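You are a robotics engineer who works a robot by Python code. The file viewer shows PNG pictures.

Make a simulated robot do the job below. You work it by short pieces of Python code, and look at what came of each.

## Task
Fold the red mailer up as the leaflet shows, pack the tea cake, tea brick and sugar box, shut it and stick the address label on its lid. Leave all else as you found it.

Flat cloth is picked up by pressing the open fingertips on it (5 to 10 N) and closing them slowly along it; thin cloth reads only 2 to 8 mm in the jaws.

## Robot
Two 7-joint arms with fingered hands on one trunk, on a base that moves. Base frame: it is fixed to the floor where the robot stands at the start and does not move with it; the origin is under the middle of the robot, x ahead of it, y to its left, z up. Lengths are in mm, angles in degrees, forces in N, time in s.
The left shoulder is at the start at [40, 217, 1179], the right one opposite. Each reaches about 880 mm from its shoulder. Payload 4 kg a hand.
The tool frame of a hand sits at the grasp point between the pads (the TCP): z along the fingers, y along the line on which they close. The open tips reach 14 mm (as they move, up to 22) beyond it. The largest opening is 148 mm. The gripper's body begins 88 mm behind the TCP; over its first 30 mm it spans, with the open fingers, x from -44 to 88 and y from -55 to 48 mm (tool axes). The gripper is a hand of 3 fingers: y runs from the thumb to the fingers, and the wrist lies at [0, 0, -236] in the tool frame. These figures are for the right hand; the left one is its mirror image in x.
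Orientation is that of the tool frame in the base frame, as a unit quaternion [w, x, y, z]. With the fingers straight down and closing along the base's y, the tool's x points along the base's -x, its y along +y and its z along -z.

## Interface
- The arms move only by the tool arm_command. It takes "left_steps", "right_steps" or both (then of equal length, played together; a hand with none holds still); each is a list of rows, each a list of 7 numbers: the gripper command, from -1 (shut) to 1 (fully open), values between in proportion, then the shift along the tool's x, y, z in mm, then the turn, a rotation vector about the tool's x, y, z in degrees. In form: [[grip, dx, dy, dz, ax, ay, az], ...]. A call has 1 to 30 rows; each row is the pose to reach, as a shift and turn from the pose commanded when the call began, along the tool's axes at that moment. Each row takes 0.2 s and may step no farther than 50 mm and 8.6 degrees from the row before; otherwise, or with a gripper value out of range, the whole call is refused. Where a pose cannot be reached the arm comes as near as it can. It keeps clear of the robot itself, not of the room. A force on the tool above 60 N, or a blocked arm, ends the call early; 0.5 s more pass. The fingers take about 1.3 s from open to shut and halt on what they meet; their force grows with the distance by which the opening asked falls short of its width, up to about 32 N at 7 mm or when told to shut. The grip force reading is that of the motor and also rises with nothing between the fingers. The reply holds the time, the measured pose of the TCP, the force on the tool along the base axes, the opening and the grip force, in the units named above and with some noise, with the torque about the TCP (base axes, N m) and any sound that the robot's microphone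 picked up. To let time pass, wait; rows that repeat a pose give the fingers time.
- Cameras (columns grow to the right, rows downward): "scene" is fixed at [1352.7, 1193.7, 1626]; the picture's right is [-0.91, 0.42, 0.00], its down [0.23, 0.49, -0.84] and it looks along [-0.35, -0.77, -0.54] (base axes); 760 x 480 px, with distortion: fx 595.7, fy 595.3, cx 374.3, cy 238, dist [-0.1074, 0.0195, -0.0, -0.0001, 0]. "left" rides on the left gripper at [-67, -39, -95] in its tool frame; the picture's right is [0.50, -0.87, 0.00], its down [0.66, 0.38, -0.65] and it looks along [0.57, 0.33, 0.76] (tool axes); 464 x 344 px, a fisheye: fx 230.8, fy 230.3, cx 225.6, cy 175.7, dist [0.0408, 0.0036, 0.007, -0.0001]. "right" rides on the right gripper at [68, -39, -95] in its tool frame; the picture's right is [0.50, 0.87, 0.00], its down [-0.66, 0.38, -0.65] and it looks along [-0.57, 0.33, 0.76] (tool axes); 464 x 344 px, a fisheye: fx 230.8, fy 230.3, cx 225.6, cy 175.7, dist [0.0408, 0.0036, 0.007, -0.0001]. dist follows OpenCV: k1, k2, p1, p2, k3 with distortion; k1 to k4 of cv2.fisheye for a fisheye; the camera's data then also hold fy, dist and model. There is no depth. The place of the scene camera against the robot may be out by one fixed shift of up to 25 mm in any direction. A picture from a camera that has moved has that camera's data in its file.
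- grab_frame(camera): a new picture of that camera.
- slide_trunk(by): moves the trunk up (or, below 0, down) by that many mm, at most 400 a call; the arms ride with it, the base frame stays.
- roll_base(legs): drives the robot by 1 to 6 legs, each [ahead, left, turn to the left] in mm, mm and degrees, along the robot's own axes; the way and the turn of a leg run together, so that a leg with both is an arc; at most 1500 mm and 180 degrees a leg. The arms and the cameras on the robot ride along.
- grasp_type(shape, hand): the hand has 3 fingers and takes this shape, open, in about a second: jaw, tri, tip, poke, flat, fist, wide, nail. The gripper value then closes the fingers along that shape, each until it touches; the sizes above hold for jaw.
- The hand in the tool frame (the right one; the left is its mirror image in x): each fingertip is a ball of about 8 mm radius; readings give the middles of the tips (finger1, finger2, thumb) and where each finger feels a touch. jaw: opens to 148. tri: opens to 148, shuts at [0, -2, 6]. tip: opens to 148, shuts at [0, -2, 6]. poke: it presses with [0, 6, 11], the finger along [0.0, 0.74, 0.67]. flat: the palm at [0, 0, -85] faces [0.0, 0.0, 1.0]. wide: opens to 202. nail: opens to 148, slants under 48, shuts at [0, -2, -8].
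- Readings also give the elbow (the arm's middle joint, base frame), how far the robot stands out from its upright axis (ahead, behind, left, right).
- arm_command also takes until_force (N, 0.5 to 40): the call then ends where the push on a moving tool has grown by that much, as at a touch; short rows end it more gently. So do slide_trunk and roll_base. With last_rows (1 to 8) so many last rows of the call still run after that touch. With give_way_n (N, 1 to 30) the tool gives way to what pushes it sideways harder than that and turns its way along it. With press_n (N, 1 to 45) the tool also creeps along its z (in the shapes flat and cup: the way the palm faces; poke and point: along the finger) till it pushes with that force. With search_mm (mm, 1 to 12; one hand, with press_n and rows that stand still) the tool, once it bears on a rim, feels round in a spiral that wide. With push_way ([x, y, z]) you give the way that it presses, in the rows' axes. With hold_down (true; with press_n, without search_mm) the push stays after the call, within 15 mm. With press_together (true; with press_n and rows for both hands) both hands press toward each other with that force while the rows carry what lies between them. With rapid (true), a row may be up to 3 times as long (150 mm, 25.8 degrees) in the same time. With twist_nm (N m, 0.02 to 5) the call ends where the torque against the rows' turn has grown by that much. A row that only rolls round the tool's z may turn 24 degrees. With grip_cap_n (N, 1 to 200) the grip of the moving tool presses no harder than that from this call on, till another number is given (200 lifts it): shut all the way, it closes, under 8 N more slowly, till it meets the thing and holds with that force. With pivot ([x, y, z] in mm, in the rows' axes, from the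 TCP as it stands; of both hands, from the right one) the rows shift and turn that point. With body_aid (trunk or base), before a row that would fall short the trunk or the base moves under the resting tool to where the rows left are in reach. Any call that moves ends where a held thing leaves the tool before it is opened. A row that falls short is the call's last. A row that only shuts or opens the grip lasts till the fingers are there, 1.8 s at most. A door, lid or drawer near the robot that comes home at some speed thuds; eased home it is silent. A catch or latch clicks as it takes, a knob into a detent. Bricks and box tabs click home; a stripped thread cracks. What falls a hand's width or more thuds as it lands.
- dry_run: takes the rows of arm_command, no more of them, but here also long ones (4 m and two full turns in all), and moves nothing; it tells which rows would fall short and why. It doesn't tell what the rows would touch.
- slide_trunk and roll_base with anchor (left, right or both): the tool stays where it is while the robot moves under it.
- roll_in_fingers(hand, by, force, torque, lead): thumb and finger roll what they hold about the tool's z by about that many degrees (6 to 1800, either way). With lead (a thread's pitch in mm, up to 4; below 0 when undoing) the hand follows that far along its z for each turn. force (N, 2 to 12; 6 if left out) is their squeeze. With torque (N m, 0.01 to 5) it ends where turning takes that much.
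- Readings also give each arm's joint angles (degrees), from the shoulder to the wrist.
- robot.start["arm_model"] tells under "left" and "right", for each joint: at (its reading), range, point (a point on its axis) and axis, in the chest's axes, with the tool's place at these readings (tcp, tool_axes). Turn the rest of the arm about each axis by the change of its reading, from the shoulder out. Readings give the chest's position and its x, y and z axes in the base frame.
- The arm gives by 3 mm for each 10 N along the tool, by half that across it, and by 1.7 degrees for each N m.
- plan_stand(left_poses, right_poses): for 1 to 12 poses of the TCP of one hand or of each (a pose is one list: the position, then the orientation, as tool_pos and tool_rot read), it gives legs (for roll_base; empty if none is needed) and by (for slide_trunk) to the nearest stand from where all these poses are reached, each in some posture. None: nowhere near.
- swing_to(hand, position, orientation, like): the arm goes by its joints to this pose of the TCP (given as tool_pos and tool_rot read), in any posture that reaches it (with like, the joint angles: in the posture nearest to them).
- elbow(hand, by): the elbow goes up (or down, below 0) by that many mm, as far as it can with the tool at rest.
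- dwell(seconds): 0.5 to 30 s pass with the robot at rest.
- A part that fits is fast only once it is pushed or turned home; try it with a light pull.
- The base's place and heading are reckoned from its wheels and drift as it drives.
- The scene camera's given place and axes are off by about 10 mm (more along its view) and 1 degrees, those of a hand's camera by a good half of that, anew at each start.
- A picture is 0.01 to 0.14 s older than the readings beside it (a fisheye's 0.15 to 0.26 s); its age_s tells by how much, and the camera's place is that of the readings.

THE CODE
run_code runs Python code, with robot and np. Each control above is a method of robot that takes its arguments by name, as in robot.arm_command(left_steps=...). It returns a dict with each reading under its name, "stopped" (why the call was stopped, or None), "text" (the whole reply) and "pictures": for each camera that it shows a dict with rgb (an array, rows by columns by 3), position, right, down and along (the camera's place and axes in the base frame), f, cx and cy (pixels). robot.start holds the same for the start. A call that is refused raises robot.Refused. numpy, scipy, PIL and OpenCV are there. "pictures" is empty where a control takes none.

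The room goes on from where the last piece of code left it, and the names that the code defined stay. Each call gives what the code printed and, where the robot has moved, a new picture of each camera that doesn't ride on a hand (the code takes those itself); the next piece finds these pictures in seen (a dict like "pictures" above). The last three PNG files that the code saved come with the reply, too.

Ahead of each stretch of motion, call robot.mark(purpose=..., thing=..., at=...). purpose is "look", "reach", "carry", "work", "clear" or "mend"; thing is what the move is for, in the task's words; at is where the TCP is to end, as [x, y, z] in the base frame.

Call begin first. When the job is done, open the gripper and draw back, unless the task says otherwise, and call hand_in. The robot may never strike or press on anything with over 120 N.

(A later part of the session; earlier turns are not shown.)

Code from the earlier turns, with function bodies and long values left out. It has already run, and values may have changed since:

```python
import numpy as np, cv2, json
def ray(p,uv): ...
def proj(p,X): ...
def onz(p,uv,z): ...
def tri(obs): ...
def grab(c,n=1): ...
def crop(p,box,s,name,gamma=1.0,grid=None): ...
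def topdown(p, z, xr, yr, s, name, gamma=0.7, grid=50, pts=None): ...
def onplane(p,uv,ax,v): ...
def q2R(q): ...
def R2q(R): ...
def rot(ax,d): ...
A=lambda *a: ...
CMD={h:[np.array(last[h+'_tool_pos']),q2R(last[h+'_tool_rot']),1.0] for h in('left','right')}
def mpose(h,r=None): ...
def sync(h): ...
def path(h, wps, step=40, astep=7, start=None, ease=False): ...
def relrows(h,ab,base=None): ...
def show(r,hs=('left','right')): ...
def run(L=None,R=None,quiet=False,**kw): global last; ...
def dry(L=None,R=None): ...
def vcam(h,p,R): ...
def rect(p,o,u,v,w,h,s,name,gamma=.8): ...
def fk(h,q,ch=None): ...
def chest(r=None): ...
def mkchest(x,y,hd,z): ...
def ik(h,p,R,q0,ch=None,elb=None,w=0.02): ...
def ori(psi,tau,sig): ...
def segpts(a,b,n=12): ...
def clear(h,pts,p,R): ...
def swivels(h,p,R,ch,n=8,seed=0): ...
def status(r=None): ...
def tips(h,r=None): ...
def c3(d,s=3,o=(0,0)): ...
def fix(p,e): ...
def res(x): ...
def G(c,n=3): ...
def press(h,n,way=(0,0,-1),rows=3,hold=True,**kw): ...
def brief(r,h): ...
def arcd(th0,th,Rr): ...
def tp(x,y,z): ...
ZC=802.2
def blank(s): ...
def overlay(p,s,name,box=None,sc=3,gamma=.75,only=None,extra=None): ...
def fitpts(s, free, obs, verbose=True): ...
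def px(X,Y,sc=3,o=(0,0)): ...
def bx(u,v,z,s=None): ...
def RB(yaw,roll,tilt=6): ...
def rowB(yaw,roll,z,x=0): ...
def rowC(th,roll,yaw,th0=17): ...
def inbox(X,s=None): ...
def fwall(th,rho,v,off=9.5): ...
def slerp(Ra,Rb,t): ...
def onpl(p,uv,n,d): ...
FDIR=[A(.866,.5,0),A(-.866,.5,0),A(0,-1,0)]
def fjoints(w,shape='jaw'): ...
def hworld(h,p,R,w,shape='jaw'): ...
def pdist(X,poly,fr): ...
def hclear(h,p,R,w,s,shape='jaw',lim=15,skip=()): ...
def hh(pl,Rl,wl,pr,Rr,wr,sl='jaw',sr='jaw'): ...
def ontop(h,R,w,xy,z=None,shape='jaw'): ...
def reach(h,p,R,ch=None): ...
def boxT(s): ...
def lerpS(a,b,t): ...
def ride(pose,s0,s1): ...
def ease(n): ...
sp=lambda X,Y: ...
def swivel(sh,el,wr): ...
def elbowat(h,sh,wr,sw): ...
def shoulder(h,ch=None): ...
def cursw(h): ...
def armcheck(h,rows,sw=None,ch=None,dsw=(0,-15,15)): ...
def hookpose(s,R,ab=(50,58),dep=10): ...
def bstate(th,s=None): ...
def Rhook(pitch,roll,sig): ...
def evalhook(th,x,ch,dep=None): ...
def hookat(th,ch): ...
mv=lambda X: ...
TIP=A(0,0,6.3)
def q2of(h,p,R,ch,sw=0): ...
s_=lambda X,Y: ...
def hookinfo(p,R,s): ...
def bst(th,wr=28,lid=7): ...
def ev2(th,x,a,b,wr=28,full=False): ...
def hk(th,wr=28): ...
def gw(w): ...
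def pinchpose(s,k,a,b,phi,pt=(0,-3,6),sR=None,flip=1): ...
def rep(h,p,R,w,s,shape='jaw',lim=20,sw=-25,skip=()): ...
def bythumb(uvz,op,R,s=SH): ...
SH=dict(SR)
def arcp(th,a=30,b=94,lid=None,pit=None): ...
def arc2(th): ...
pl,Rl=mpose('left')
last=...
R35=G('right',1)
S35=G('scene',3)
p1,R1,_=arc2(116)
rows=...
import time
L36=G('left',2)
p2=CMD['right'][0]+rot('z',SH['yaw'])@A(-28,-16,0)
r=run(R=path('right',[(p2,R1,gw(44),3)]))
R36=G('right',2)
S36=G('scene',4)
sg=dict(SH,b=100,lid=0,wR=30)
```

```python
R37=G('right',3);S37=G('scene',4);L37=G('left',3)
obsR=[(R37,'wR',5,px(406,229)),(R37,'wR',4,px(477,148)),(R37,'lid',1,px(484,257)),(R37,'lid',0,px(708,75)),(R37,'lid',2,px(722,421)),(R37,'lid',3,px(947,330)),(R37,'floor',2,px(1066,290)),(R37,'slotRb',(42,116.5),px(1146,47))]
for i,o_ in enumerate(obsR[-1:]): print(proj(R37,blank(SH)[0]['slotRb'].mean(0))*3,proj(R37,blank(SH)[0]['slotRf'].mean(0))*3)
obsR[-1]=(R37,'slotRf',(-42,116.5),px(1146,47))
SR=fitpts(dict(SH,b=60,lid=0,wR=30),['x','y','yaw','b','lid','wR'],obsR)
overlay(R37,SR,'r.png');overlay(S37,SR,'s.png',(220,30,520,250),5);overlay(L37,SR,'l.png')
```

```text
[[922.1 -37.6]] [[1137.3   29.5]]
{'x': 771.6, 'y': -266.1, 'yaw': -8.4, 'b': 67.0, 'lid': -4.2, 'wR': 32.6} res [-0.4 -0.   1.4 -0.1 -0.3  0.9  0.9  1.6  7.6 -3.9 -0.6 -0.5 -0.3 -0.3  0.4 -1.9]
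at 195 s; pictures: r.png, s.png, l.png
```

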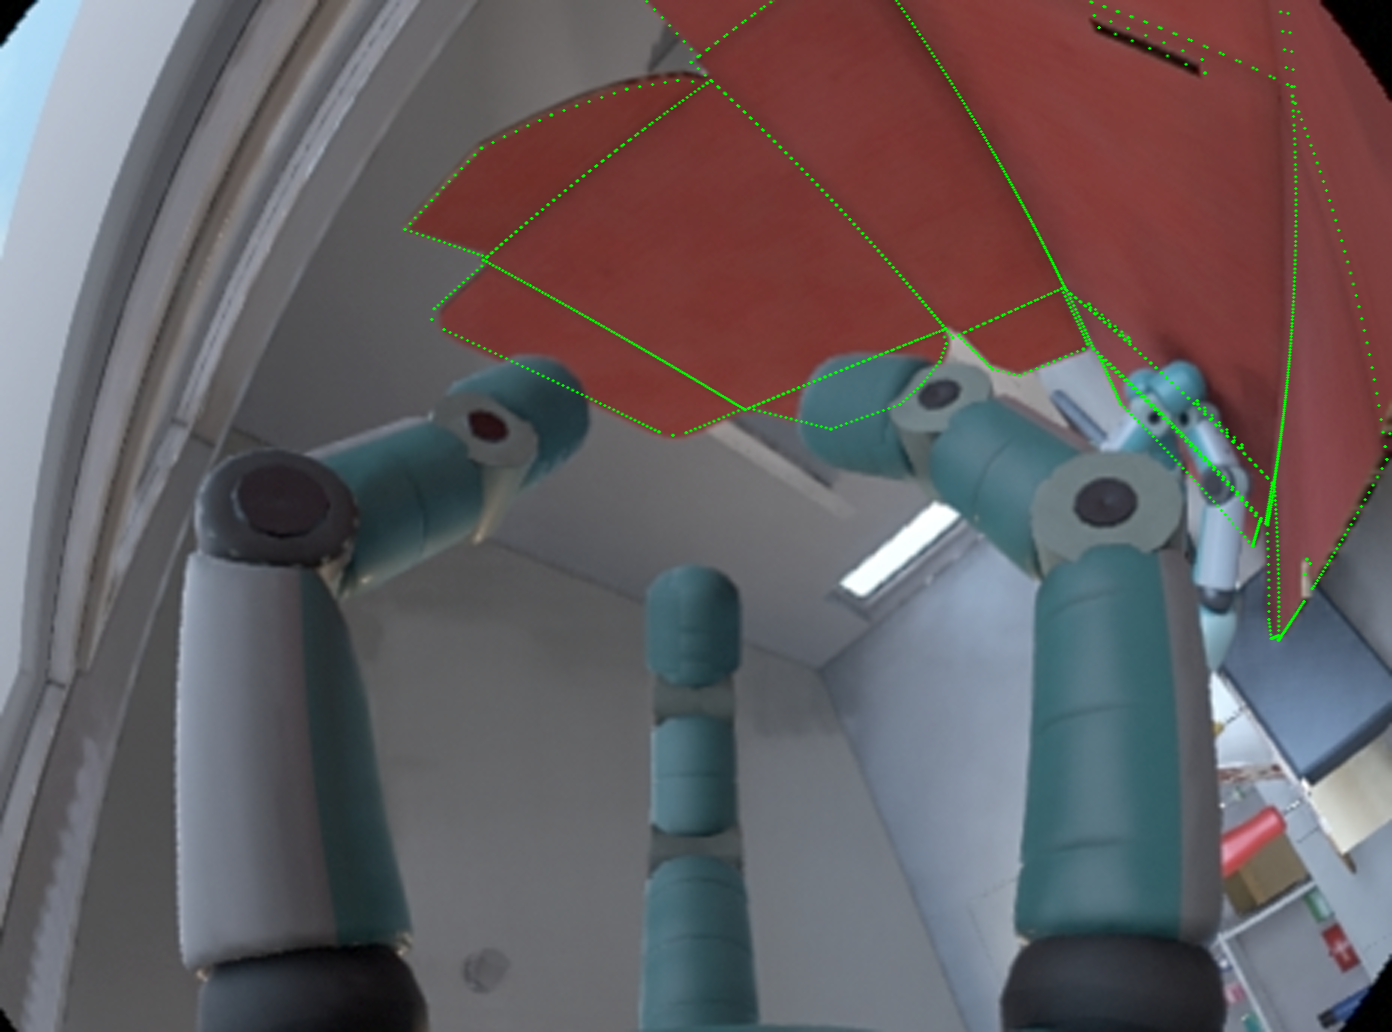

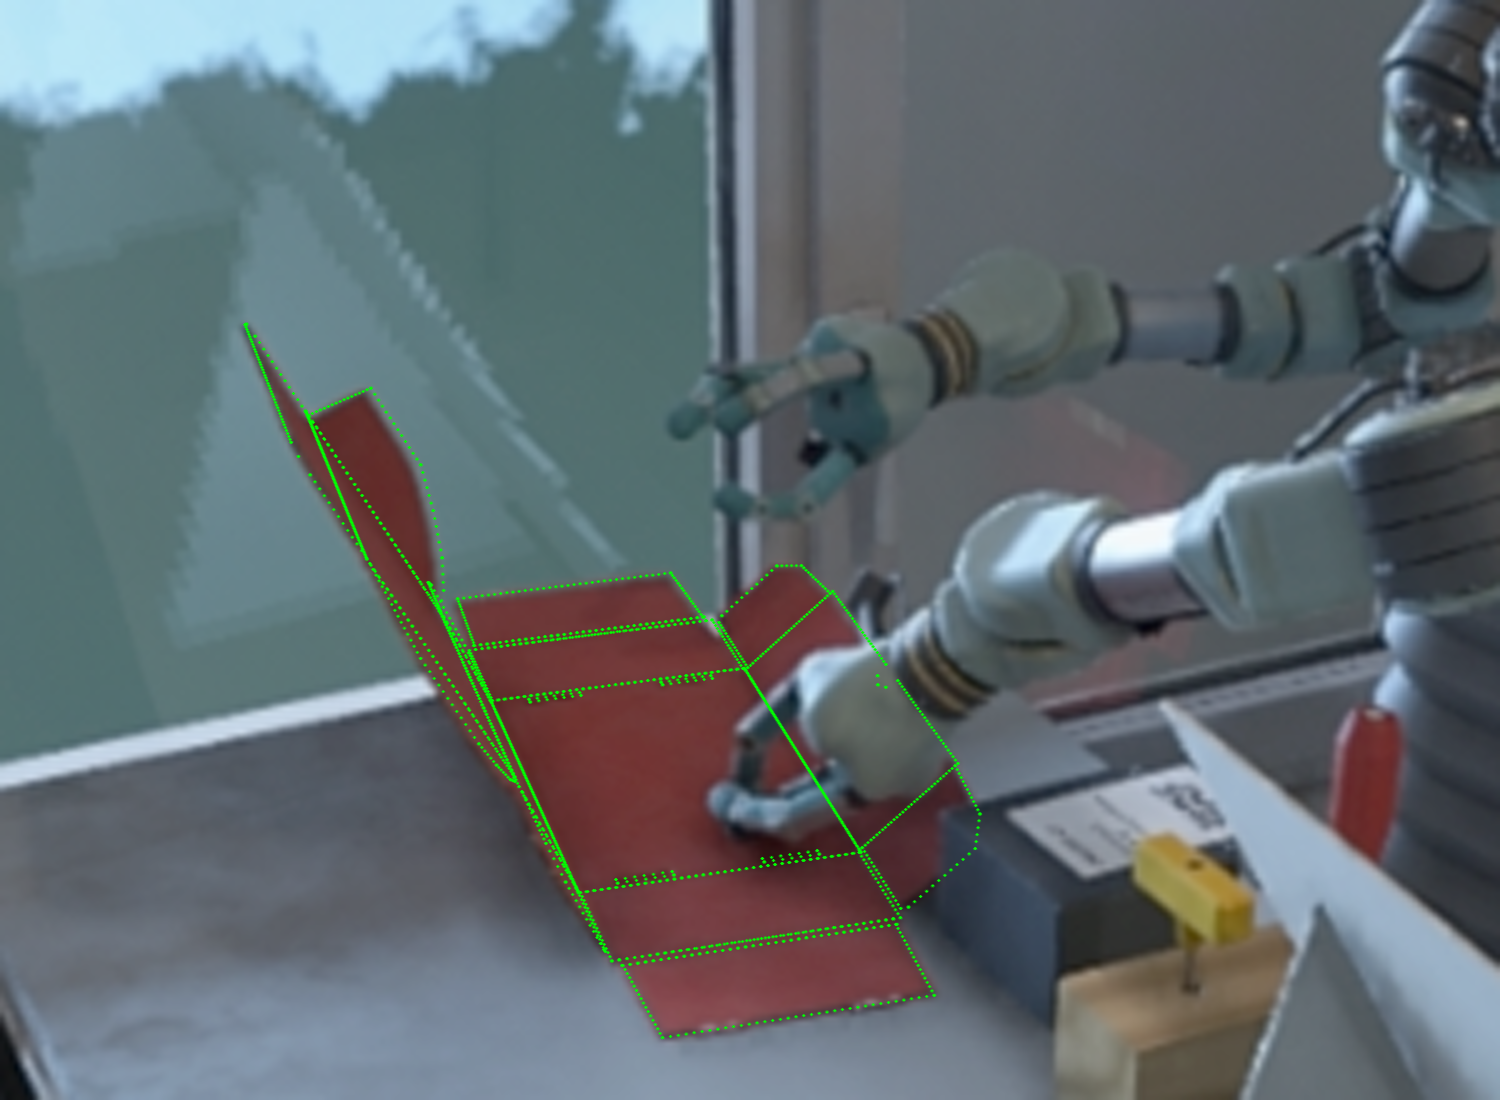

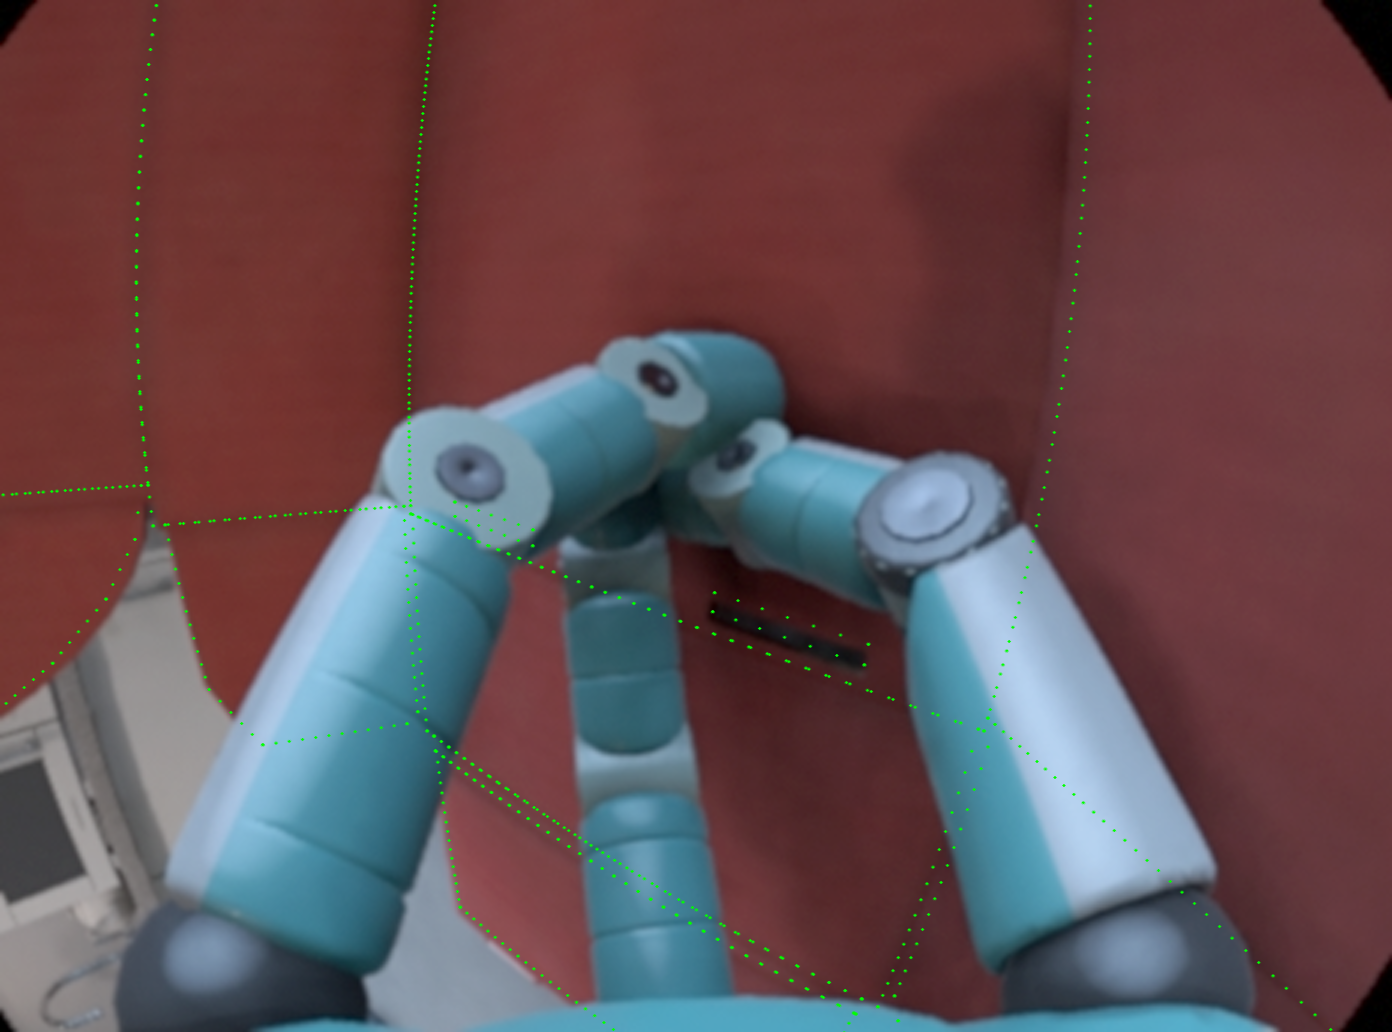

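```python
ST=dict(x=771.6,y=-266,yaw=-8.3,z=ZC,f=39.3,b=67,lid=-4,wR=32.6,t=0)
sweeps=[dict(ST,b=b,lid=l) for b,l in((90,4),(105,5),(120,6),(135,7),(150,8),(163,10))]+[dict(ST,b=90,f=f) for f in(60,90,110,130,150,165)]
BL=[blank(s) for s in sweeps]
def swclear(h,p,R,w,shape='jaw',keys=('wL','lid','t','ebL','efL','f','b')):
    X,rad,tag=hworld(h,p,R,w,shape);best=(1e9,)
    for Pn,F in BL:
        for k in keys:
            d=pdist(X,Pn[k],F[k])-rad;i=d.argmin()
            if d[i]<best[0]: best=(round(d[i]),k,str(tag[i]))
    return best
qL=np.array(last['left_joint angles']);shL=shoulder('left');print(shL)
for u_,v_,hd,tau,sig in((25,250,-25,30,-30),(25,252,-45,32,-30),(35,252,-55,35,-30),(45,252,-45,35,-30),(25,250,-30,30,90),(35,250,-45,35,90),(35,250,-45,35,-150)):
    R=ori(ST['yaw']+hd,tau,sig);p=ontop('left',R,24,bx(u_,v_,0));wr=p-236*R[:,2]
    el=elbowat('left',shL,wr,25);q,err,pts=ik('left',p,R,qL,elb=el)
    X,rad,tag=hworld('left',p,R,24)
    print((u_,v_,hd,tau,sig),p.round(),reach('left',p,R),q.round(),round(err,1),clear('left',pts,p,R),swclear('left',p,R,24),[inbox(X[tag==t][0]).round().tolist() for t in('tip0','tip1','tip2')])
```

```text
[ 217.4  267.8 1195.8]
(25, 250, -25, 30, -30) [832. -22. 820.] 588 [  84.  -12. -119.   60. -112.   43.  -92.] 0.0 {'sd': 57, 'T': 67, 'leaf': 64, 'disp': 36, 'ymin': -95} (4, 'wL', 'cam') [[27.0, 268.0, 810.0], [43.0, 241.0, 825.0], [13.0, 237.0, 810.0]]
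(25, 252, -45, 32, -30) [833. -20. 821.] 598 [  81.   -8. -115.   55.  -92.   39. -132.] 0.1 {'sd': 55, 'T': 59, 'leaf': 32, 'disp': 44, 'ymin': -71} (24, 'wL', 'cam') [[33.0, 268.0, 810.0], [39.0, 238.0, 826.0], [9.0, 244.0, 810.0]]
(35, 252, -55, 35, -30) [843. -22. 821.] 616 [  77.   -8. -108.   46.  -81.   44. -162.] 0.1 {'sd': 49, 'T': 58, 'leaf': 14, 'disp': 53, 'ymin': -56} (31, 'ebL', 'f1.1') [[46.0, 266.0, 810.0], [46.0, 236.0, 827.0], [18.0, 246.0, 810.0]]
(45, 252, -45, 35, -30) [853. -23. 821.] 611 [  79.   -9. -112.   49.  -88.   38. -140.] 0.1 {'sd': 49, 'T': 57, 'leaf': 26, 'disp': 59, 'ymin': -69} (29, 'wL', 'cam') [[54.0, 268.0, 810.0], [59.0, 238.0, 827.0], [29.0, 243.0, 810.0]]
(25, 250, -30, 30, 90) [832. -22. 820.] 590 [  83.  -11. -116.   59. -110.   44.   18.] 0.0 {'sd': 54, 'T': 65, 'leaf': 56, 'disp': 38, 'ymin': -43} (31, 'efL', 'f0.0') [[11.0, 238.0, 810.0], [29.0, 268.0, 810.0], [43.0, 240.0, 825.0]]
(35, 250, -45, 35, 90) [842. -24. 821.] 601 [  80.   -8. -114.   54.  -90.   36.  -14.] 0.0 {'sd': 51, 'T': 54, 'leaf': 27, 'disp': 50, 'ymin': -29} (31, 'ebL', 'f2.1') [[19.0, 241.0, 810.0], [44.0, 266.0, 810.0], [49.0, 236.0, 827.0]]
(35, 250, -45, 35, -150) [842. -24. 821.] 601 [  91.  -12. -144.   63. -161.   -4. -137.] 30.8 {'sd': 55, 'T': 22, 'leaf': 27, 'disp': 35, 'ymin': -29} (31, 'ebL', 'f0.1') [[49.0, 236.0, 827.0], [19.0, 241.0, 810.0], [44.0, 266.0, 810.0]]
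at 195 s; pictures: none, as the robot has not moved
```

```python
RH2=ori(ST['yaw']-32,31,90);pH2=ontop('left',RH2,24,bx(30,250,0))
pl,Rl=mpose('left')
WL=[(pl+A(5,4,45),Rl,-.9,2),((pl+pH2)/2+A(8,0,70),slerp(Rl,RH2,.5),gw(24)),(pH2+A(0,0,42),RH2,gw(24))]
rowsL=path('left',WL,astep=8)
def sim(h,rows,sw,states,q=None,every=3,shape='jaw',lim=15,ch=None,skip=()):
    q=np.array(last[h+'_joint angles']) if q is None else q;sh=shoulder(h,ch)
    for i,(p_,R_,g) in enumerate(rows):
        s_w=sw[i] if np.ndim(sw) else sw
        q,err,pts=ik(h,p_,R_,q,ch,elb=elbowat(h,sh,p_-236*R_[:,2],s_w))
        if i%every==0 or i==len(rows)-1:
            c=clear(h,pts,p_,R_);c={k:c[k] for k in(('sd','T','leaf','disp') if h=='left' else ('ymin','disp'))}
            s=states[i] if isinstance(states,list) else states
            print(i,p_.round(),reach(h,p_,R_,ch),q.round().astype(int).tolist(),round(err,1),'el',pts[3].round(),c,hclear(h,p_,R_,(g+1)*74,s,shape,lim,skip))
    return q
print(cursw('left'),cursw('right'))
sim('left',rowsL,25,ST)
FT=A(0,15,6)
def tuckpose(b,lid,t,pit,dep=24,gap=0,v=10):
    s=dict(ST,b=b,lid=lid,t=t);o,a,b_,n=blank(s)[1]['t'];R=ori(ST['yaw'],pit,90)
    return o+a*(68-dep)+b_*v-n*(10.2+gap)-R@FT,R,s
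```

```text
14.904649911468084 -23.835066660956553
0 [ 765. -168.  836.] 567 [79, -20, -116, 68, -149, 42, -63] 0.1 el [ 567.  188. 1118.] {'sd': 45, 'T': 100, 'leaf': 104, 'disp': 35} {}
3 [ 777. -149.  865.] 558 [87, -20, -120, 72, -142, 40, -44] 0.0 el [ 574.  191. 1164.] {'sd': 80, 'T': 121, 'leaf': 119, 'disp': 43} {}
6 [ 793. -123.  876.] 557 [89, -18, -119, 72, -136, 42, -28] 0.0 el [ 578.  205. 1176.] {'sd': 88, 'T': 123, 'leaf': 120, 'disp': 44} {}
9 [808. -97. 887.] 560 [91, -15, -117, 71, -128, 44, -15] 0.0 el [ 580.  219. 1187.] {'sd': 97, 'T': 124, 'leaf': 116, 'disp': 54} {}
12 [819. -69. 878.] 567 [90, -13, -118, 68, -120, 43, -1] 0.0 el [ 582.  232. 1184.] {'sd': 93, 'T': 108, 'leaf': 99, 'disp': 53} {}
15 [830. -41. 869.] 576 [89, -11, -118, 65, -110, 43, 10] 0.0 el [ 583.  245. 1179.] {'sd': 91, 'T': 94, 'leaf': 79, 'disp': 60} {}
17 [837. -23. 862.] 583 [89, -10, -118, 62, -103, 42, 16] 0.0 el [ 583.  255. 1175.] {'sd': 89, 'T': 86, 'leaf': 62, 'disp': 64} {}
at 195 s; pictures: none, as the robot has not moved
```

```python
def tuckpose(b,lid,t,pit,dep=26,gap=0,v=5):
    s=dict(ST,b=b,lid=lid,t=t);o,a,b_,n=blank(s)[1]['t'];R=ori(ST['yaw'],pit,-90)
    p=o+a*(68-dep)+b_*v-n*(10.2+gap)-R@FT
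    for _ in range(3):
        X,rad,tag=hworld('right',p,R,44);m=np.isin(tag,['tip0','tip1','f0.2','f1.2','f0.1','f1.1'])
        d=(pdist(X[m],blank(s)[0]['t'],(o,a,b_,n))-rad[m]).min();p=p+n*(d-gap)*(1 if abs(d-gap)<12 else 0)
    return p,R,s
pT,RT,_=tuckpose(67,-4,0,18,gap=6)
X,rad,tag=hworld('right',pT,RT,44);o,a,b_,n=blank(ST)[1]['t']
print([np.round([(X[tag==t][0]-o)@a,(X[tag==t][0]-o)@n]).tolist() for t in('tip0','tip1','tip2')],hclear('right',pT,RT,44,ST))
pr,Rr=mpose('right');pT0=pT+a*42
WR=[(A(790,-360,1060),slerp(Rr,RT,.5),gw(44)),(pT0+A(-50,-10,14),slerp(Rr,RT,.88),gw(44)),(pT0,RT,gw(44))]
rowsR=path('right',WR,astep=8);print(len(rowsR),len(rowsL))
q=sim('right',rowsR+[(pT,RT,gw(44))],-25,ST,every=2)
def flat(b):
    lid=np.interp(b,[67,90,135,163],[-4,2,7,10]);t=np.interp(b,[67,135,163],[0,2,4])
    return tuckpose(b,lid,t,np.interp(b,[67,100,135,163],[18,20,8,-4]))
bs=np.arange(67,164,6);arc=[flat(b) for b in bs]
sim('right',[(p_,R_,gw(44)) for p_,R_,s in arc],-25,[s for p_,R_,s in arc],q,every=2,lim=12);
```

```text
[[42.0, -16.0], [42.0, -16.0], [10.0, 16.0]] {'lid': (10, 'tip2'), 't': (-8, 'f0.1')}
17 18
0 [ 688. -397.  958.] 372 [-41, 33, 45, 122, -112, 25, 55] 0.0 el [ 181. -406.  959.] {'ymin': -482, 'disp': 333} {}
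2 [ 717. -386.  987.] 329 [-38, 42, 41, 131, -161, 41, 112] 0.0 el [ 222. -438.  977.] {'ymin': -508, 'disp': 323} {}
4 [ 746. -376. 1016.] 308 [-21, 44, 42, 133, -161, 72, 108] 18.1 el [ 297. -431.  953.] {'ymin': -500, 'disp': 321} {}
6 [ 775. -365. 1045.] 316 [-63, 81, 63, 130, -161, 72, 163] 22.4 el [ 363. -517. 1170.] {'ymin': -587, 'disp': 315} {}
8 [ 811. -352. 1064.] 356 [-63, 94, 67, 123, -157, 87, 169] 17.3 el [ 434. -499. 1210.] {'ymin': -569, 'disp': 304} {}
10 [ 853. -335. 1073.] 415 [-63, 106, 70, 107, -142, 90, 169] 29.1 el [ 491. -469. 1244.] {'ymin': -538, 'disp': 299} {}
12 [ 894. -319. 1082.] 481 [-63, 118, 69, 86, -128, 91, 169] 33.6 el [ 544. -424. 1274.] {'ymin': -493, 'disp': 312} {}
14 [ 936. -302. 1090.] 551 [-63, 131, 60, 62, -109, 89, 169] 27.3 el [ 593. -358. 1302.] {'ymin': -427, 'disp': 341} {}
16 [ 986. -292. 1076.] 629 [-63, 144, 34, 42, -69, 76, 169] 14.5 el [ 624. -295. 1313.] {'ymin': -364, 'disp': 367} {'t': (8, 'tip2')}
17 [ 967. -290. 1039.] 605 [-63, 144, 26, 46, -60, 70, 169] 18.1 el [ 624. -298. 1310.] {'ymin': -367, 'disp': 339} {'lid': (10, 'tip2'), 't': (-8, 'f0.1')}
0 [ 978. -291. 1033.] 614 [-63, 144, 25, 47, -57, 67, 169] 19.8 el [ 624. -299. 1310.] {'ymin': -368, 'disp': 342} {'lid': (2, 'tip2'), 't': (-4, 'tip2')}
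2 [ 908. -281. 1064.] 546 [-48, 144, 9, 66, -46, 61, 169] 33.0 el [ 585. -313. 1375.] {'ymin': -383, 'disp': 322} {'t': (0, 'f0.1')}
4 [ 835. -270. 1073.] 473 [-32, 144, -5, 89, -34, 45, 169] 46.4 el [ 527. -332. 1430.] {'ymin': -401, 'disp': 300} {'t': (0, 'f0.1')}
6 [ 774. -261. 1066.] 413 [-23, 144, -14, 105, -28, 34, 169] 54.2 el [ 487. -344. 1453.] {'ymin': -413, 'disp': 281} {'t': (0, 'tip0')}
8 [ 717. -253. 1046.] 370 [-19, 144, -19, 115, -26, 29, 169] 57.7 el [ 468. -350. 1461.] {'ymin': -419, 'disp': 264} {'t': (0, 'tip1')}
10 [ 666. -246. 1014.] 331 [-19, 144, -24, 125, -22, 20, 169] 58.2 el [ 468. -352. 1460.] {'ymin': -421, 'disp': 236} {'t': (0, 'tip0')}
12 [ 625. -240.  971.] 303 [-25, 144, -27, 133, -15, 6, 169] 53.5 el [ 493. -348. 1446.] {'ymin': -417, 'disp': 201} {'t': (0, 'tip0')}
14 [ 594. -235.  919.] 296 [-63, 102, 49, 138, 109, -91, 107] 0.2 el [ 475. -480. 1224.] {'ymin': -550, 'disp': 162} {'t': (0, 'tip0')}
16 [ 576. -232.  862.] 312 [-63, 109, 33, 135, 98, -74, 102] 0.4 el [ 503. -463. 1234.] {'ymin': -532, 'disp': 126} {'t': (0, 'tip1')}
at 195 s; pictures: none, as the robot has not moved
```

```python
OP=52
def tuckpose(b,lid,t,pit,dep=24,gap=0,v=5):
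    s=dict(ST,b=b,lid=lid,t=t);Pn,F=blank(s);o,a,b_,n=F['t'];R=ori(ST['yaw'],pit,30)
    ft=-FDIR[0]*(8+OP/2)/2+A(0,0,6)
    X0,rad,tag=hworld('right',np.zeros(3),R,OP);m=np.isin(tag,['tip2','tip1','f2.2','f1.2','f2.1','f1.1'])
    for k in np.arange(40,9,-.5):
        p=o+a*(68-dep)+b_*v-n*k-R@ft
        if (pdist(X0[m]+p,Pn['t'],F['t'])-rad[m]).min()<=gap: break
    return p,R,s
def flat(b,**kw):
    lid=np.interp(b,[67,90,135,163],[-4,2,7,10]);t=np.interp(b,[67,135,163],[0,2,4])
    return tuckpose(b,lid,t,np.interp(b,[67,100,135,163],[16,20,10,0]),dep=np.interp(b,[67,100],[20,26]),**kw)
pT,RT,_=flat(67,gap=4);o,a,b_,n=blank(ST)[1]['t']
X,rad,tag=hworld('right',pT,RT,OP)
print([np.round([(X[tag==t][0]-o)@a,(X[tag==t][0]-o)@n]).tolist() for t in('tip0','tip1','tip2')],hclear('right',pT,RT,OP,ST))
pT0=pT+a*14+A(-6,0,28)
WR=[(A(800,-350,1060),slerp(Rr,RT,.45),gw(OP)),(pT0+A(-60,-12,22),slerp(Rr,RT,.85),gw(OP)),(pT0+A(-12,0,12),RT,gw(OP))]
rowsR=path('right',WR,astep=8);print(len(rowsR),len(rowsL))
rr=rowsR+path('right',[(pT0,RT,gw(OP)),(pT,RT,gw(OP))],step=12,start=rowsR[-1])
q=sim('right',rr,-40,ST,every=2)
arc=[flat(b) for b in bs]
sim('right',[(p_,R_,gw(OP)) for p_,R_,s in arc],-40,[s for p_,R_,s in arc],q,every=2,lim=12);
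dry(rowsL+[rowsL[-1]]*(len(rr)-len(rowsL)),rr)
```

```text
[[13.0, 9.0], [48.0, -28.0], [48.0, -28.0]] {'lid': (8, 'tip0'), 't': (1, 'tip0')}
11 18
0 [ 698. -391.  967.] 374 [-31, 31, 50, 122, -115, 46, 39] 0.0 el [ 214. -389.  928.] {'ymin': -492, 'disp': 339} {}
2 [ 749. -371. 1014.] 355 [-22, 47, 45, 126, -140, 68, 63] 0.0 el [ 300. -447.  973.] {'ymin': -516, 'disp': 342} {}
4 [ 800. -350. 1060.] 381 [2, 62, 27, 120, -149, 92, 66] 0.0 el [ 407. -472. 1039.] {'ymin': -541, 'disp': 357} {}
6 [ 859. -327. 1081.] 451 [45, 63, -11, 103, -158, 113, 58] 0.0 el [ 511. -443. 1095.] {'ymin': -512, 'disp': 351} {}
8 [ 919. -304. 1101.] 544 [78, 54, -44, 77, -161, 123, 48] 0.0 el [ 591. -386. 1170.] {'ymin': -455, 'disp': 347} {}
10 [ 967. -292. 1091.] 621 [92, 39, -58, 42, -161, 121, 36] 0.0 el [ 641. -302. 1222.] {'ymin': -374, 'disp': 339} {'t': (14, 'tip1')}
12 [ 979. -292. 1079.] 631 [92, 36, -57, 36, -161, 117, 35] 0.0 el [ 648. -285. 1222.] {'ymin': -374, 'disp': 335} {'t': (9, 'tip1')}
14 [ 979. -292. 1059.] 627 [89, 37, -55, 38, -161, 115, 37] 0.0 el [ 647. -291. 1206.] {'ymin': -374, 'disp': 330} {'t': (6, 'f1.2')}
16 [ 979. -291. 1039.] 624 [86, 38, -54, 40, -161, 114, 38] 0.0 el [ 645. -295. 1191.] {'ymin': -373, 'disp': 324} {'lid': (8, 'tip0'), 't': (1, 'tip0')}
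0 [ 975. -291. 1041.] 621 [85, 39, -54, 43, -161, 115, 39] 0.0 el [ 643. -301. 1190.] {'ymin': -373, 'disp': 325} {'lid': (11, 'tip0'), 't': (0, 'f1.1')}
2 [ 906. -281. 1068.] 550 [81, 51, -54, 75, -161, 128, 49] 0.0 el [ 603. -370. 1176.] {'ymin': -440, 'disp': 344} {'t': (0, 'f1.1')}
4 [ 834. -270. 1074.] 474 [76, 60, -50, 97, -161, 136, 57] 0.0 el [ 566. -413. 1165.] {'ymin': -482, 'disp': 334} {'t': (0, 'f1.1')}
6 [ 772. -261. 1065.] 410 [68, 65, -43, 113, -161, 141, 63] 0.1 el [ 538. -437. 1152.] {'ymin': -506, 'disp': 310} {'t': (0, 'tip1')}
8 [ 715. -253. 1045.] 364 [60, 67, -35, 124, -161, 148, 65] 0.1 el [ 519. -449. 1137.] {'ymin': -518, 'disp': 289} {'t': (0, 'tip1')}
10 [ 664. -245. 1013.] 322 [47, 68, -25, 133, -161, 151, 69] 0.1 el [ 499. -457. 1114.] {'ymin': -526, 'disp': 261} {'t': (0, 'tip1')}
12 [ 622. -239.  970.] 291 [32, 67, -17, 139, -161, 150, 74] 0.1 el [ 476. -461. 1084.] {'ymin': -531, 'disp': 227} {'t': (0, 'tip1')}
14 [ 592. -235.  918.] 281 [19, 66, -14, 141, -161, 143, 78] 1.3 el [ 451. -462. 1055.] {'ymin': -532, 'disp': 191} {'t': (0, 'tip1')}
16 [ 573. -232.  861.] 294 [9, 64, -16, 139, -161, 133, 82] 0.2 el [ 427. -462. 1034.] {'ymin': -531, 'disp': 161} {'t': (0, 'tip1')}
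Traceback (most recent call last):
  File "code100", line 24, in <module>
    dry(rowsL+[rowsL[-1]]*(len(rr)-len(rowsL)),rr)
    ~~~^^^^^^^^^^^^^^^^^^^^^^^^^^^^^^^^^^^^^^^^^^^
  File "code6", line 59, in dry
    r=robot.dry_run(**args); print(r['text']); return r
Refused: give rows for one hand, or as many for the one as for the other
at 195 s; pictures: none, as the robot has not moved
```

```python
def lidpose(b,lid,t,pit,r,gap=0,v=0,sig=90):
    # r: distance of the thumb tip from the lid's hinge
    s=dict(ST,b=b,lid=lid,t=t);Pn,F=blank(s);k='t' if r>153 else 'lid';o,a,b_,n=F[k];R=ori(ST['yaw'],pit,sig)
    X0,rad,tag=hworld('right',np.zeros(3),R,0,'poke');m=np.isin(tag,['tip2','f2.2','f2.1'])
    for d in np.arange(40,9,-.5):
        p=o+a*(r-153 if r>153 else r)+b_*v-n*d-R@TIP
        if min((pdist(X0[m]+p,Pn[kk],F[kk])-rad[m]).min() for kk in('t','lid'))<=gap: break
    return p,R,s
def flat(b,**kw):
    lid=np.interp(b,[67,90,135,163],[-4,2,7,9]);t=np.interp(b,[67,135,163],[0,2,2])
    return lidpose(b,lid,t,np.interp(b,[67,100,120,140,163],[26,38,30,12,10]),np.interp(b,[67,120,140,163],[200,198,190,135]),**kw)
arc=[flat(b) for b in bs]
q0=A(110,30,-90,45,-110,100,0)
for sw in(40,):
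    sim('right',[(p_,R_,1) for p_,R_,s in arc],sw,[s for p_,R_,s in arc],q0,every=1,lim=14,shape='poke');
```

```text
0 [ 979. -296. 1049.] 587 [117, 44, -136, 60, -90, 65, 13] 0.0 el [ 607. -337. 1303.] {'ymin': -406, 'disp': 369} {'t': (0, 'f2.1')}
1 [ 946. -292. 1064.] 548 [127, 47, -144, 75, -94, 60, 25] 0.0 el [ 577. -361. 1332.] {'ymin': -431, 'disp': 369} {'t': (0, 'f2.1')}
2 [ 913. -287. 1075.] 508 [132, 52, -144, 88, -105, 62, 34] 0.0 el [ 550. -390. 1338.] {'ymin': -459, 'disp': 356} {'t': (0, 'tip2')}
3 [ 879. -282. 1080.] 467 [137, 57, -144, 99, -114, 66, 42] 0.1 el [ 526. -414. 1335.] {'ymin': -484, 'disp': 342} {'t': (0, 'tip2')}
4 [ 846. -277. 1082.] 426 [141, 62, -144, 109, -123, 71, 47] 0.1 el [ 504. -436. 1326.] {'ymin': -505, 'disp': 329} {'t': (0, 'tip2')}
5 [ 815. -272. 1079.] 387 [144, 66, -144, 119, -131, 76, 52] 0.2 el [ 486. -453. 1312.] {'ymin': -523, 'disp': 316} {'t': (0, 'tip2')}
6 [ 784. -268. 1074.] 356 [146, 70, -144, 125, -135, 81, 53] 0.2 el [ 474. -465. 1300.] {'ymin': -534, 'disp': 305} {'t': (0, 'tip2')}
7 [ 755. -264. 1065.] 335 [147, 72, -144, 130, -136, 85, 53] 0.2 el [ 465. -472. 1292.] {'ymin': -541, 'disp': 297} {'t': (0, 'tip2')}
8 [ 727. -260. 1052.] 314 [148, 74, -144, 135, -136, 89, 53] 0.3 el [ 459. -478. 1282.] {'ymin': -547, 'disp': 287} {'t': (0, 'tip2')}
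9 [ 701. -256. 1036.] 297 [147, 76, -144, 138, -136, 92, 54] 0.3 el [ 455. -482. 1272.] {'ymin': -552, 'disp': 275} {'t': (0, 'tip2')}
10 [ 679. -252. 1017.] 292 [145, 76, -144, 139, -133, 92, 53] 0.3 el [ 455. -483. 1266.] {'ymin': -553, 'disp': 262} {'t': (0, 'tip2')}
11 [ 659. -250.  994.] 292 [142, 77, -144, 139, -130, 92, 53] 0.3 el [ 458. -483. 1261.] {'ymin': -553, 'disp': 247} {'t': (0, 'tip2')}
12 [ 642. -247.  971.] 295 [138, 76, -144, 138, -128, 90, 53] 0.3 el [ 463. -482. 1256.] {'ymin': -551, 'disp': 231} {'t': (0, 'tip2')}
13 [ 637. -246.  941.] 296 [132, 76, -144, 138, -130, 86, 56] 0.2 el [ 470. -480. 1247.] {'ymin': -549, 'disp': 212} {'t': (0, 'tip2')}
14 [ 637. -246.  912.] 302 [125, 75, -144, 137, -133, 82, 60] 0.2 el [ 479. -476. 1239.] {'ymin': -546, 'disp': 195} {'lid': (5, 'tip2'), 't': (0, 'tip2')}
15 [ 642. -247.  885.] 314 [119, 74, -144, 134, -135, 77, 63] 0.2 el [ 491. -470. 1233.] {'ymin': -540, 'disp': 182} {'lid': (0, 'tip2'), 't': (1, 'tip2')}
16 [ 649. -248.  859.] 330 [114, 71, -144, 131, -136, 72, 66] 0.1 el [ 505. -462. 1228.] {'ymin': -532, 'disp': 172} {'f': (5, 'tip2'), 'lid': (0, 'tip2'), 't': (11, 'tip2')}
at 195 s; pictures: none, as the robot has not moved
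```

```python
ch2=mkchest(226,72,-2,1195);print(shoulder('right',ch2),shoulder('left',ch2))
def flat(b,**kw):
    lid=np.interp(b,[67,90,135,163],[-4,2,7,9]);t=np.interp(b,[67,135,163],[0,2,2])
    return lidpose(b,lid,t,np.interp(b,[67,85,100,120,140,163],[36,34,28,18,8,4]),np.interp(b,[67,120,140,163],[199,198,188,125]),**kw)
arc=[flat(b) for b in bs]
for sw in(25,0):
    sim('right',[(p_,R_,1) for p_,R_,s in arc],sw,[s for p_,R_,s in arc],q0,every=2,lim=14,shape='poke',ch=ch2);
for sw in(5,15,25):
    sim('left',[(pl,Rl,-1),(pH2,RH2,gw(24))],sw,ST,every=1,ch=ch2,lim=-5)
```

```text
[ 257.2 -146.7 1195.8] [ 272.3  286.2 1196.2]
0 [ 984. -297. 1045.] 604 [102, 31, -113, 52, -106, 61, 15] 0.0 el [ 572. -325. 1255.] {'ymin': -394, 'disp': 367} {'t': (0, 'f2.1')}
2 [ 913. -287. 1073.] 541 [116, 40, -124, 78, -108, 61, 30] 0.0 el [ 524. -370. 1311.] {'ymin': -439, 'disp': 349} {'t': (0, 'f2.1')}
4 [ 846. -277. 1081.] 487 [124, 45, -129, 94, -111, 65, 37] 0.0 el [ 486. -396. 1336.] {'ymin': -466, 'disp': 332} {'t': (0, 'tip2')}
6 [ 785. -268. 1074.] 446 [130, 48, -133, 105, -110, 69, 40] 0.0 el [ 460. -411. 1348.] {'ymin': -481, 'disp': 316} {'t': (0, 'tip2')}
8 [ 728. -260. 1053.] 409 [133, 51, -135, 113, -108, 72, 43] 0.0 el [ 443. -423. 1349.] {'ymin': -493, 'disp': 296} {'t': (0, 'tip2')}
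10 [ 680. -253. 1016.] 380 [132, 53, -137, 120, -109, 74, 46] 0.0 el [ 438. -433. 1336.] {'ymin': -502, 'disp': 267} {'t': (0, 'tip2')}
12 [ 644. -247.  970.] 365 [126, 55, -137, 124, -111, 74, 48] 0.0 el [ 444. -440. 1311.] {'ymin': -509, 'disp': 233} {'t': (0, 'tip2')}
14 [ 643. -247.  910.] 377 [113, 55, -133, 121, -116, 72, 50] 0.0 el [ 464. -441. 1268.] {'ymin': -510, 'disp': 197} {'lid': (1, 'tip2'), 't': (0, 'tip2')}
16 [ 659. -250.  858.] 411 [102, 53, -128, 113, -118, 70, 47] 0.0 el [ 484. -433. 1228.] {'ymin': -502, 'disp': 174} {'f': (10, 'tip2'), 'lid': (0, 'tip2')}
0 [ 984. -297. 1045.] 604 [94, 33, -91, 52, -125, 72, 10] 0.0 el [ 573. -331. 1219.] {'ymin': -400, 'disp': 361} {'t': (0, 'f2.1')}
2 [ 913. -287. 1073.] 541 [99, 44, -92, 78, -131, 82, 20] 0.0 el [ 530. -388. 1239.] {'ymin': -457, 'disp': 349} {'t': (0, 'f2.1')}
4 [ 846. -277. 1081.] 487 [102, 51, -93, 94, -133, 90, 25] 0.0 el [ 497. -419. 1249.] {'ymin': -488, 'disp': 332} {'t': (0, 'tip2')}
6 [ 785. -268. 1074.] 446 [105, 55, -94, 105, -131, 97, 27] 0.0 el [ 474. -437. 1253.] {'ymin': -506, 'disp': 316} {'t': (0, 'tip2')}
8 [ 728. -260. 1053.] 409 [104, 59, -95, 113, -129, 101, 30] 0.0 el [ 456. -450. 1248.] {'ymin': -520, 'disp': 296} {'t': (0, 'tip2')}
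10 [ 680. -253. 1016.] 380 [100, 61, -94, 120, -129, 104, 33] 0.0 el [ 445. -460. 1230.] {'ymin': -529, 'disp': 267} {'t': (0, 'tip2')}
12 [ 644. -247.  970.] 365 [92, 63, -91, 124, -130, 105, 34] 0.0 el [ 440. -464. 1202.] {'ymin': -534, 'disp': 233} {'t': (0, 'tip2')}
14 [ 643. -247.  910.] 377 [80, 62, -87, 121, -135, 102, 34] 0.0 el [ 443. -460. 1162.] {'ymin': -530, 'disp': 197} {'lid': (1, 'tip2'), 't': (0, 'tip2')}
16 [ 659. -250.  858.] 411 [71, 58, -85, 113, -137, 99, 31] 0.0 el [ 453. -449. 1128.] {'ymin': -518, 'disp': 174} {'f': (10, 'tip2'), 'lid': (0, 'tip2')}
0 [ 762. -170.  813.] 547 [77, -9, -115, 75, -161, 50, -53] 0.2 el [ 614.  192. 1103.] {'sd': 34, 'T': 76, 'leaf': 56, 'disp': 24} {}
1 [837. -23. 820.] 553 [75, 8, -100, 73, -136, 57, 24] 0.0 el [ 626.  296. 1100.] {'sd': 59, 'T': 57, 'leaf': 11, 'disp': 42} {}
0 [ 762. -170.  813.] 547 [78, -9, -117, 75, -161, 49, -51] 0.0 el [ 615.  190. 1108.] {'sd': 38, 'T': 78, 'leaf': 58, 'disp': 24} {}
1 [837. -23. 820.] 553 [80, 7, -108, 73, -130, 51, 30] 0.0 el [ 632.  289. 1125.] {'sd': 69, 'T': 62, 'leaf': 16, 'disp': 42} {}
0 [ 762. -170.  813.] 547 [82, -12, -124, 75, -159, 45, -42] 0.0 el [ 616.  177. 1131.] {'sd': 56, 'T': 89, 'leaf': 72, 'disp': 24} {}
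1 [837. -23. 820.] 553 [85, 5, -117, 73, -124, 44, 36] 0.0 el [ 636.  278. 1151.] {'sd': 79, 'T': 65, 'leaf': 24, 'disp': 42} {}
at 195 s; pictures: none, as the robot has not moved
```

```python
ch2=mkchest(221,58,-1,1195)
RH2=ori(ST['yaw']-20,31,90);pH2=ontop('left',RH2,24,bx(30,248,0));print(swclear('left',pH2,RH2,24))
for sw in(5,20):
    sim('left',[(pl,Rl,-1),(pH2,RH2,gw(24))],sw,ST,every=1,ch=ch2,lim=-5)
d=rot('z',-5.5)@A(221-227.4,58-52.4,0);print(d)
robot.mark(purpose='reach',thing='lid of the red mailer',at=pT.round().tolist())
last=robot.roll_base(legs=[[float(d[0]),float(d[1]),-13]],anchor='both');show(last);status();print(last['robot x, y, heading'],last['chest position'],cursw('left'),cursw('right'))
```

```text
(22, 'efL', 'f0.0')
0 [ 762. -170.  813.] 545 [76, -7, -114, 76, -161, 49, -55] 0.2 el [ 608.  193. 1100.] {'sd': 30, 'T': 75, 'leaf': 59, 'disp': 24} {}
1 [837. -25. 820.] 552 [75, 6, -100, 74, -144, 64, 37] 0.0 el [ 617.  276. 1099.] {'sd': 48, 'T': 57, 'leaf': 29, 'disp': 37} {}
0 [ 762. -170.  813.] 545 [80, -9, -120, 76, -160, 46, -47] 0.0 el [ 610.  183. 1120.] {'sd': 46, 'T': 84, 'leaf': 69, 'disp': 24} {}
1 [837. -25. 820.] 552 [82, 4, -113, 74, -135, 54, 47] 0.0 el [ 625.  264. 1138.] {'sd': 66, 'T': 67, 'leaf': 39, 'disp': 37} {}
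[-5.8  6.2  0. ]
t 200.4 stopped: None
  left [ 762.  -172.3  812.9] err [-1.5 -2.6 -1.8] aerr 0.8 F [-4.8, 2.3, 26.5] w 0.0 gf 5.3 elb [613.2, 190.0, 1110.6] q [78, -8, -117, 77, -161, 48, -51]
  right [ 676.  -403.9  941.3] err [ 3.  -2.1 -2.7] aerr 0.7 F [0.2, -0.2, 0.1] w 44.1 gf 0.1 elb [170.1, -430.7, 960.3] q [-26, 46, 23, 112, -84, 21, 22]
  extra {'left_still pressing with': 28, 'left_touch': [[-6.9, -9.9, 7.2], None, None], 'stops so far': 2}
left {'sd': 39, 'T': 83, 'leaf': 67, 'disp': 25, 'ymin': -218}
right {'sd': 443, 'T': 497, 'leaf': 560, 'disp': 343, 'ymin': -508}
[222.1, 58.4, -1.0] [221.7, 55.5, 1196.1] 15.66706297931346 -24.891874185506865
at 201 s; pictures: scene
```

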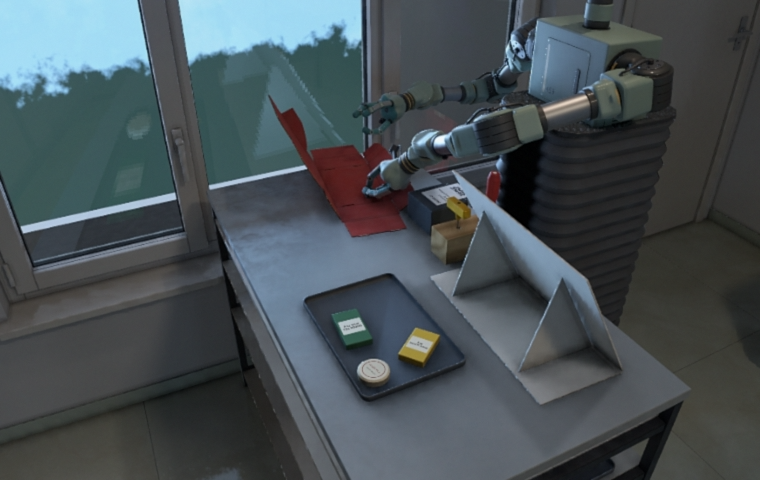

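```python
robot.mark(purpose='reach',thing='lid of the red mailer',at=arc[0][0].round().tolist())
last=robot.grasp_type(shape='poke',hand='right');sync('right');sync('left');CMD['right'][2]=1
pl,Rl=mpose('left');pr,Rr=mpose('right')
rowsL=path('left',[(pl+A(5,4,48),Rl,-.9,2),((pl+pH2)/2+A(10,0,72),slerp(Rl,RH2,.5),gw(24)),(pH2+A(0,0,42),RH2,gw(24))],astep=8)
pT,RT,_=flat(67,gap=3);o,a,b_,n=blank(ST)[1]['t']
pT0=pT+a*30-n*4
WR=[(A(810,-355,1050),slerp(Rr,RT,.45),1),(pT0+A(-60,-12,26),slerp(Rr,RT,.85),1),(pT0+A(-12,0,14),RT,1)]
rowsR=path('right',WR,step=22,astep=7);print(len(rowsR),len(rowsL))
q=sim('right',rowsR+[(pT0,RT,1),(pT,RT,1)],-25,ST,every=2,shape='poke')
sim('left',rowsL,15,ST)
n_=max(len(rowsL),len(rowsR));pad=lambda r,n:list(r)+[r[-1]]*(n-len(r))
dry(pad(rowsL,n_),pad(rowsR,n_))
```

```text
19 20
0 [ 691. -398.  953.] 416 [-22, 49, 21, 112, -98, 23, 34] 0.0 el [ 186. -443.  971.] {'ymin': -513, 'disp': 343} {}
2 [ 721. -388.  978.] 410 [-15, 55, 16, 113, -117, 30, 49] 0.0 el [ 224. -466.  993.] {'ymin': -535, 'disp': 344} {}
4 [ 750. -377. 1002.] 411 [-3, 61, 8, 113, -126, 40, 53] 0.0 el [ 267. -483. 1020.] {'ymin': -553, 'disp': 346} {}
6 [ 780. -366. 1026.] 419 [13, 65, -5, 111, -131, 50, 52] 0.0 el [ 314. -492. 1049.] {'ymin': -562, 'disp': 350} {}
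8 [ 810. -355. 1050.] 435 [34, 65, -21, 107, -133, 60, 47] 0.0 el [ 362. -492. 1079.] {'ymin': -561, 'disp': 356} {}
10 [ 848. -343. 1063.] 466 [55, 62, -38, 99, -136, 69, 39] 0.0 el [ 416. -477. 1106.] {'ymin': -547, 'disp': 361} {}
12 [ 887. -330. 1075.] 502 [69, 55, -50, 90, -139, 77, 29] 0.0 el [ 468. -452. 1133.] {'ymin': -521, 'disp': 369} {}
14 [ 925. -318. 1088.] 542 [79, 47, -58, 77, -142, 84, 18] 0.0 el [ 516. -415. 1162.] {'ymin': -484, 'disp': 379} {}
16 [ 960. -308. 1090.] 582 [85, 38, -62, 63, -145, 88, 7] 0.0 el [ 555. -369. 1184.] {'ymin': -439, 'disp': 366} {'t': (14, 'tip2')}
18 [ 992. -300. 1082.] 618 [88, 27, -64, 45, -148, 87, -4] 0.0 el [ 587. -312. 1202.] {'ymin': -388, 'disp': 350} {'t': (9, 'tip2')}
20 [ 987. -297. 1043.] 609 [84, 29, -63, 50, -149, 85, 0] 0.0 el [ 581. -323. 1174.] {'ymin': -393, 'disp': 341} {'t': (3, 'f2.1')}
0 [ 764. -170.  837.] 538 [80, -7, -115, 78, -158, 49, -54] 0.0 el [ 611.  194. 1124.] {'sd': 51, 'T': 93, 'leaf': 68, 'disp': 36} {}
3 [ 776. -153.  867.] 526 [83, -4, -113, 82, -157, 53, -43] 0.0 el [ 617.  210. 1143.] {'sd': 68, 'T': 108, 'leaf': 69, 'disp': 44} {}
6 [ 790. -129.  876.] 522 [84, -2, -112, 83, -156, 57, -25] 0.0 el [ 620.  221. 1152.] {'sd': 75, 'T': 111, 'leaf': 70, 'disp': 43} {}
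9 [ 805. -106.  885.] 523 [86, -1, -111, 83, -152, 60, -8] 0.0 el [ 623.  232. 1161.] {'sd': 85, 'T': 118, 'leaf': 73, 'disp': 50} {}
12 [816. -82. 883.] 526 [86, 1, -110, 82, -148, 61, 8] 0.0 el [ 624.  242. 1164.] {'sd': 88, 'T': 116, 'leaf': 74, 'disp': 50} {}
15 [825. -58. 874.] 532 [86, 3, -110, 80, -143, 61, 24] 0.0 el [ 625.  254. 1163.] {'sd': 88, 'T': 106, 'leaf': 70, 'disp': 51} {}
18 [834. -33. 865.] 540 [86, 5, -110, 78, -136, 59, 39] 0.0 el [ 625.  268. 1162.] {'sd': 90, 'T': 95, 'leaf': 56, 'disp': 58} {}
19 [837. -25. 862.] 543 [86, 6, -109, 77, -133, 58, 43] 0.0 el [ 625.  273. 1161.] {'sd': 91, 'T': 91, 'leaf': 51, 'disp': 60} {}
every row is in reach
left fingertips at the last pose, as now bent (base frame): [[854.0, -22.0, 855.0], [841.0, -8.0, 850.0], [837.0, -22.0, 849.0]]
right fingertips at the last pose, as now bent (base frame): [[964.0, -311.0, 1103.0], [968.0, -279.0, 1103.0], [996.0, -300.0, 1077.0]]
at 204 s; pictures: scene
```

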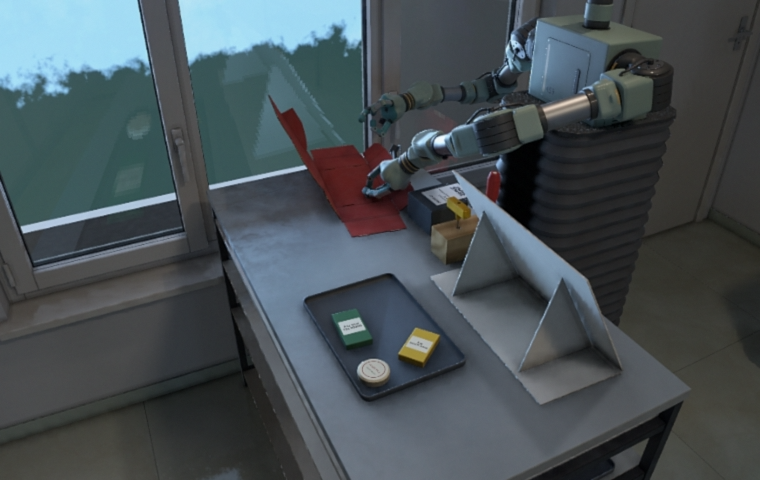

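```python
WR=[(A(760,-320,1000),slerp(Rr,RT,.25),1),(A(850,-295,1070),slerp(Rr,RT,.55),1),(pT0+A(-60,0,30),slerp(Rr,RT,.85),1),(pT0+A(-10,0,16),RT,1)]
rowsR=path('right',WR,step=24,astep=7);armcheck('right',rowsR)
r=run(L=rowsL,R=rowsR);status();print(cursw('left'),cursw('right'))
sync('left')
L38=G('left',2);R38=G('right',2);overlay(L38,ST,'l.png');overlay(R38,ST,'r.png')
```

```text
right reach 383 620 [(-25, {'ymin': -552, 'disp': 294}), (-40, {'ymin': -518, 'disp': 294}), (-10, {'ymin': -575, 'disp': 294})]
t 209.6 stopped: None
  left [837.6 -21.9 849.2] err [  0.5   3.  -13.3] aerr 1.5 F [-0.4, 0.8, 0.5] w 25.7 gf 0.0 elb [621.6, 286.5, 1097.6] q [75, 8, -92, 79, -150, 75, 31]
  right [ 992.7 -299.  1083.8] err [-1.5  0.9 -0.1] aerr 0.4 F [-0.4, -0.2, -0.3] w 0.1 gf 0.1 elb [584.5, -330.1, 1203.7] q [90, 30, -68, 50, -146, 88, 0]
  extra {"left joints allow a turn about the tool's z of": [240.0, -150.0], "right joints allow a turn about the tool's z of": [180.0, -180.0], 'stops so far': 2}
left {'sd': 59, 'T': 82, 'leaf': 32, 'disp': 54, 'ymin': -51}
right {'sd': 418, 'T': 453, 'leaf': 493, 'disp': 356, 'ymin': -400}
-4.53098369759082 -19.859613340574462
at 210 s; pictures: scene, l.png, r.png
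```

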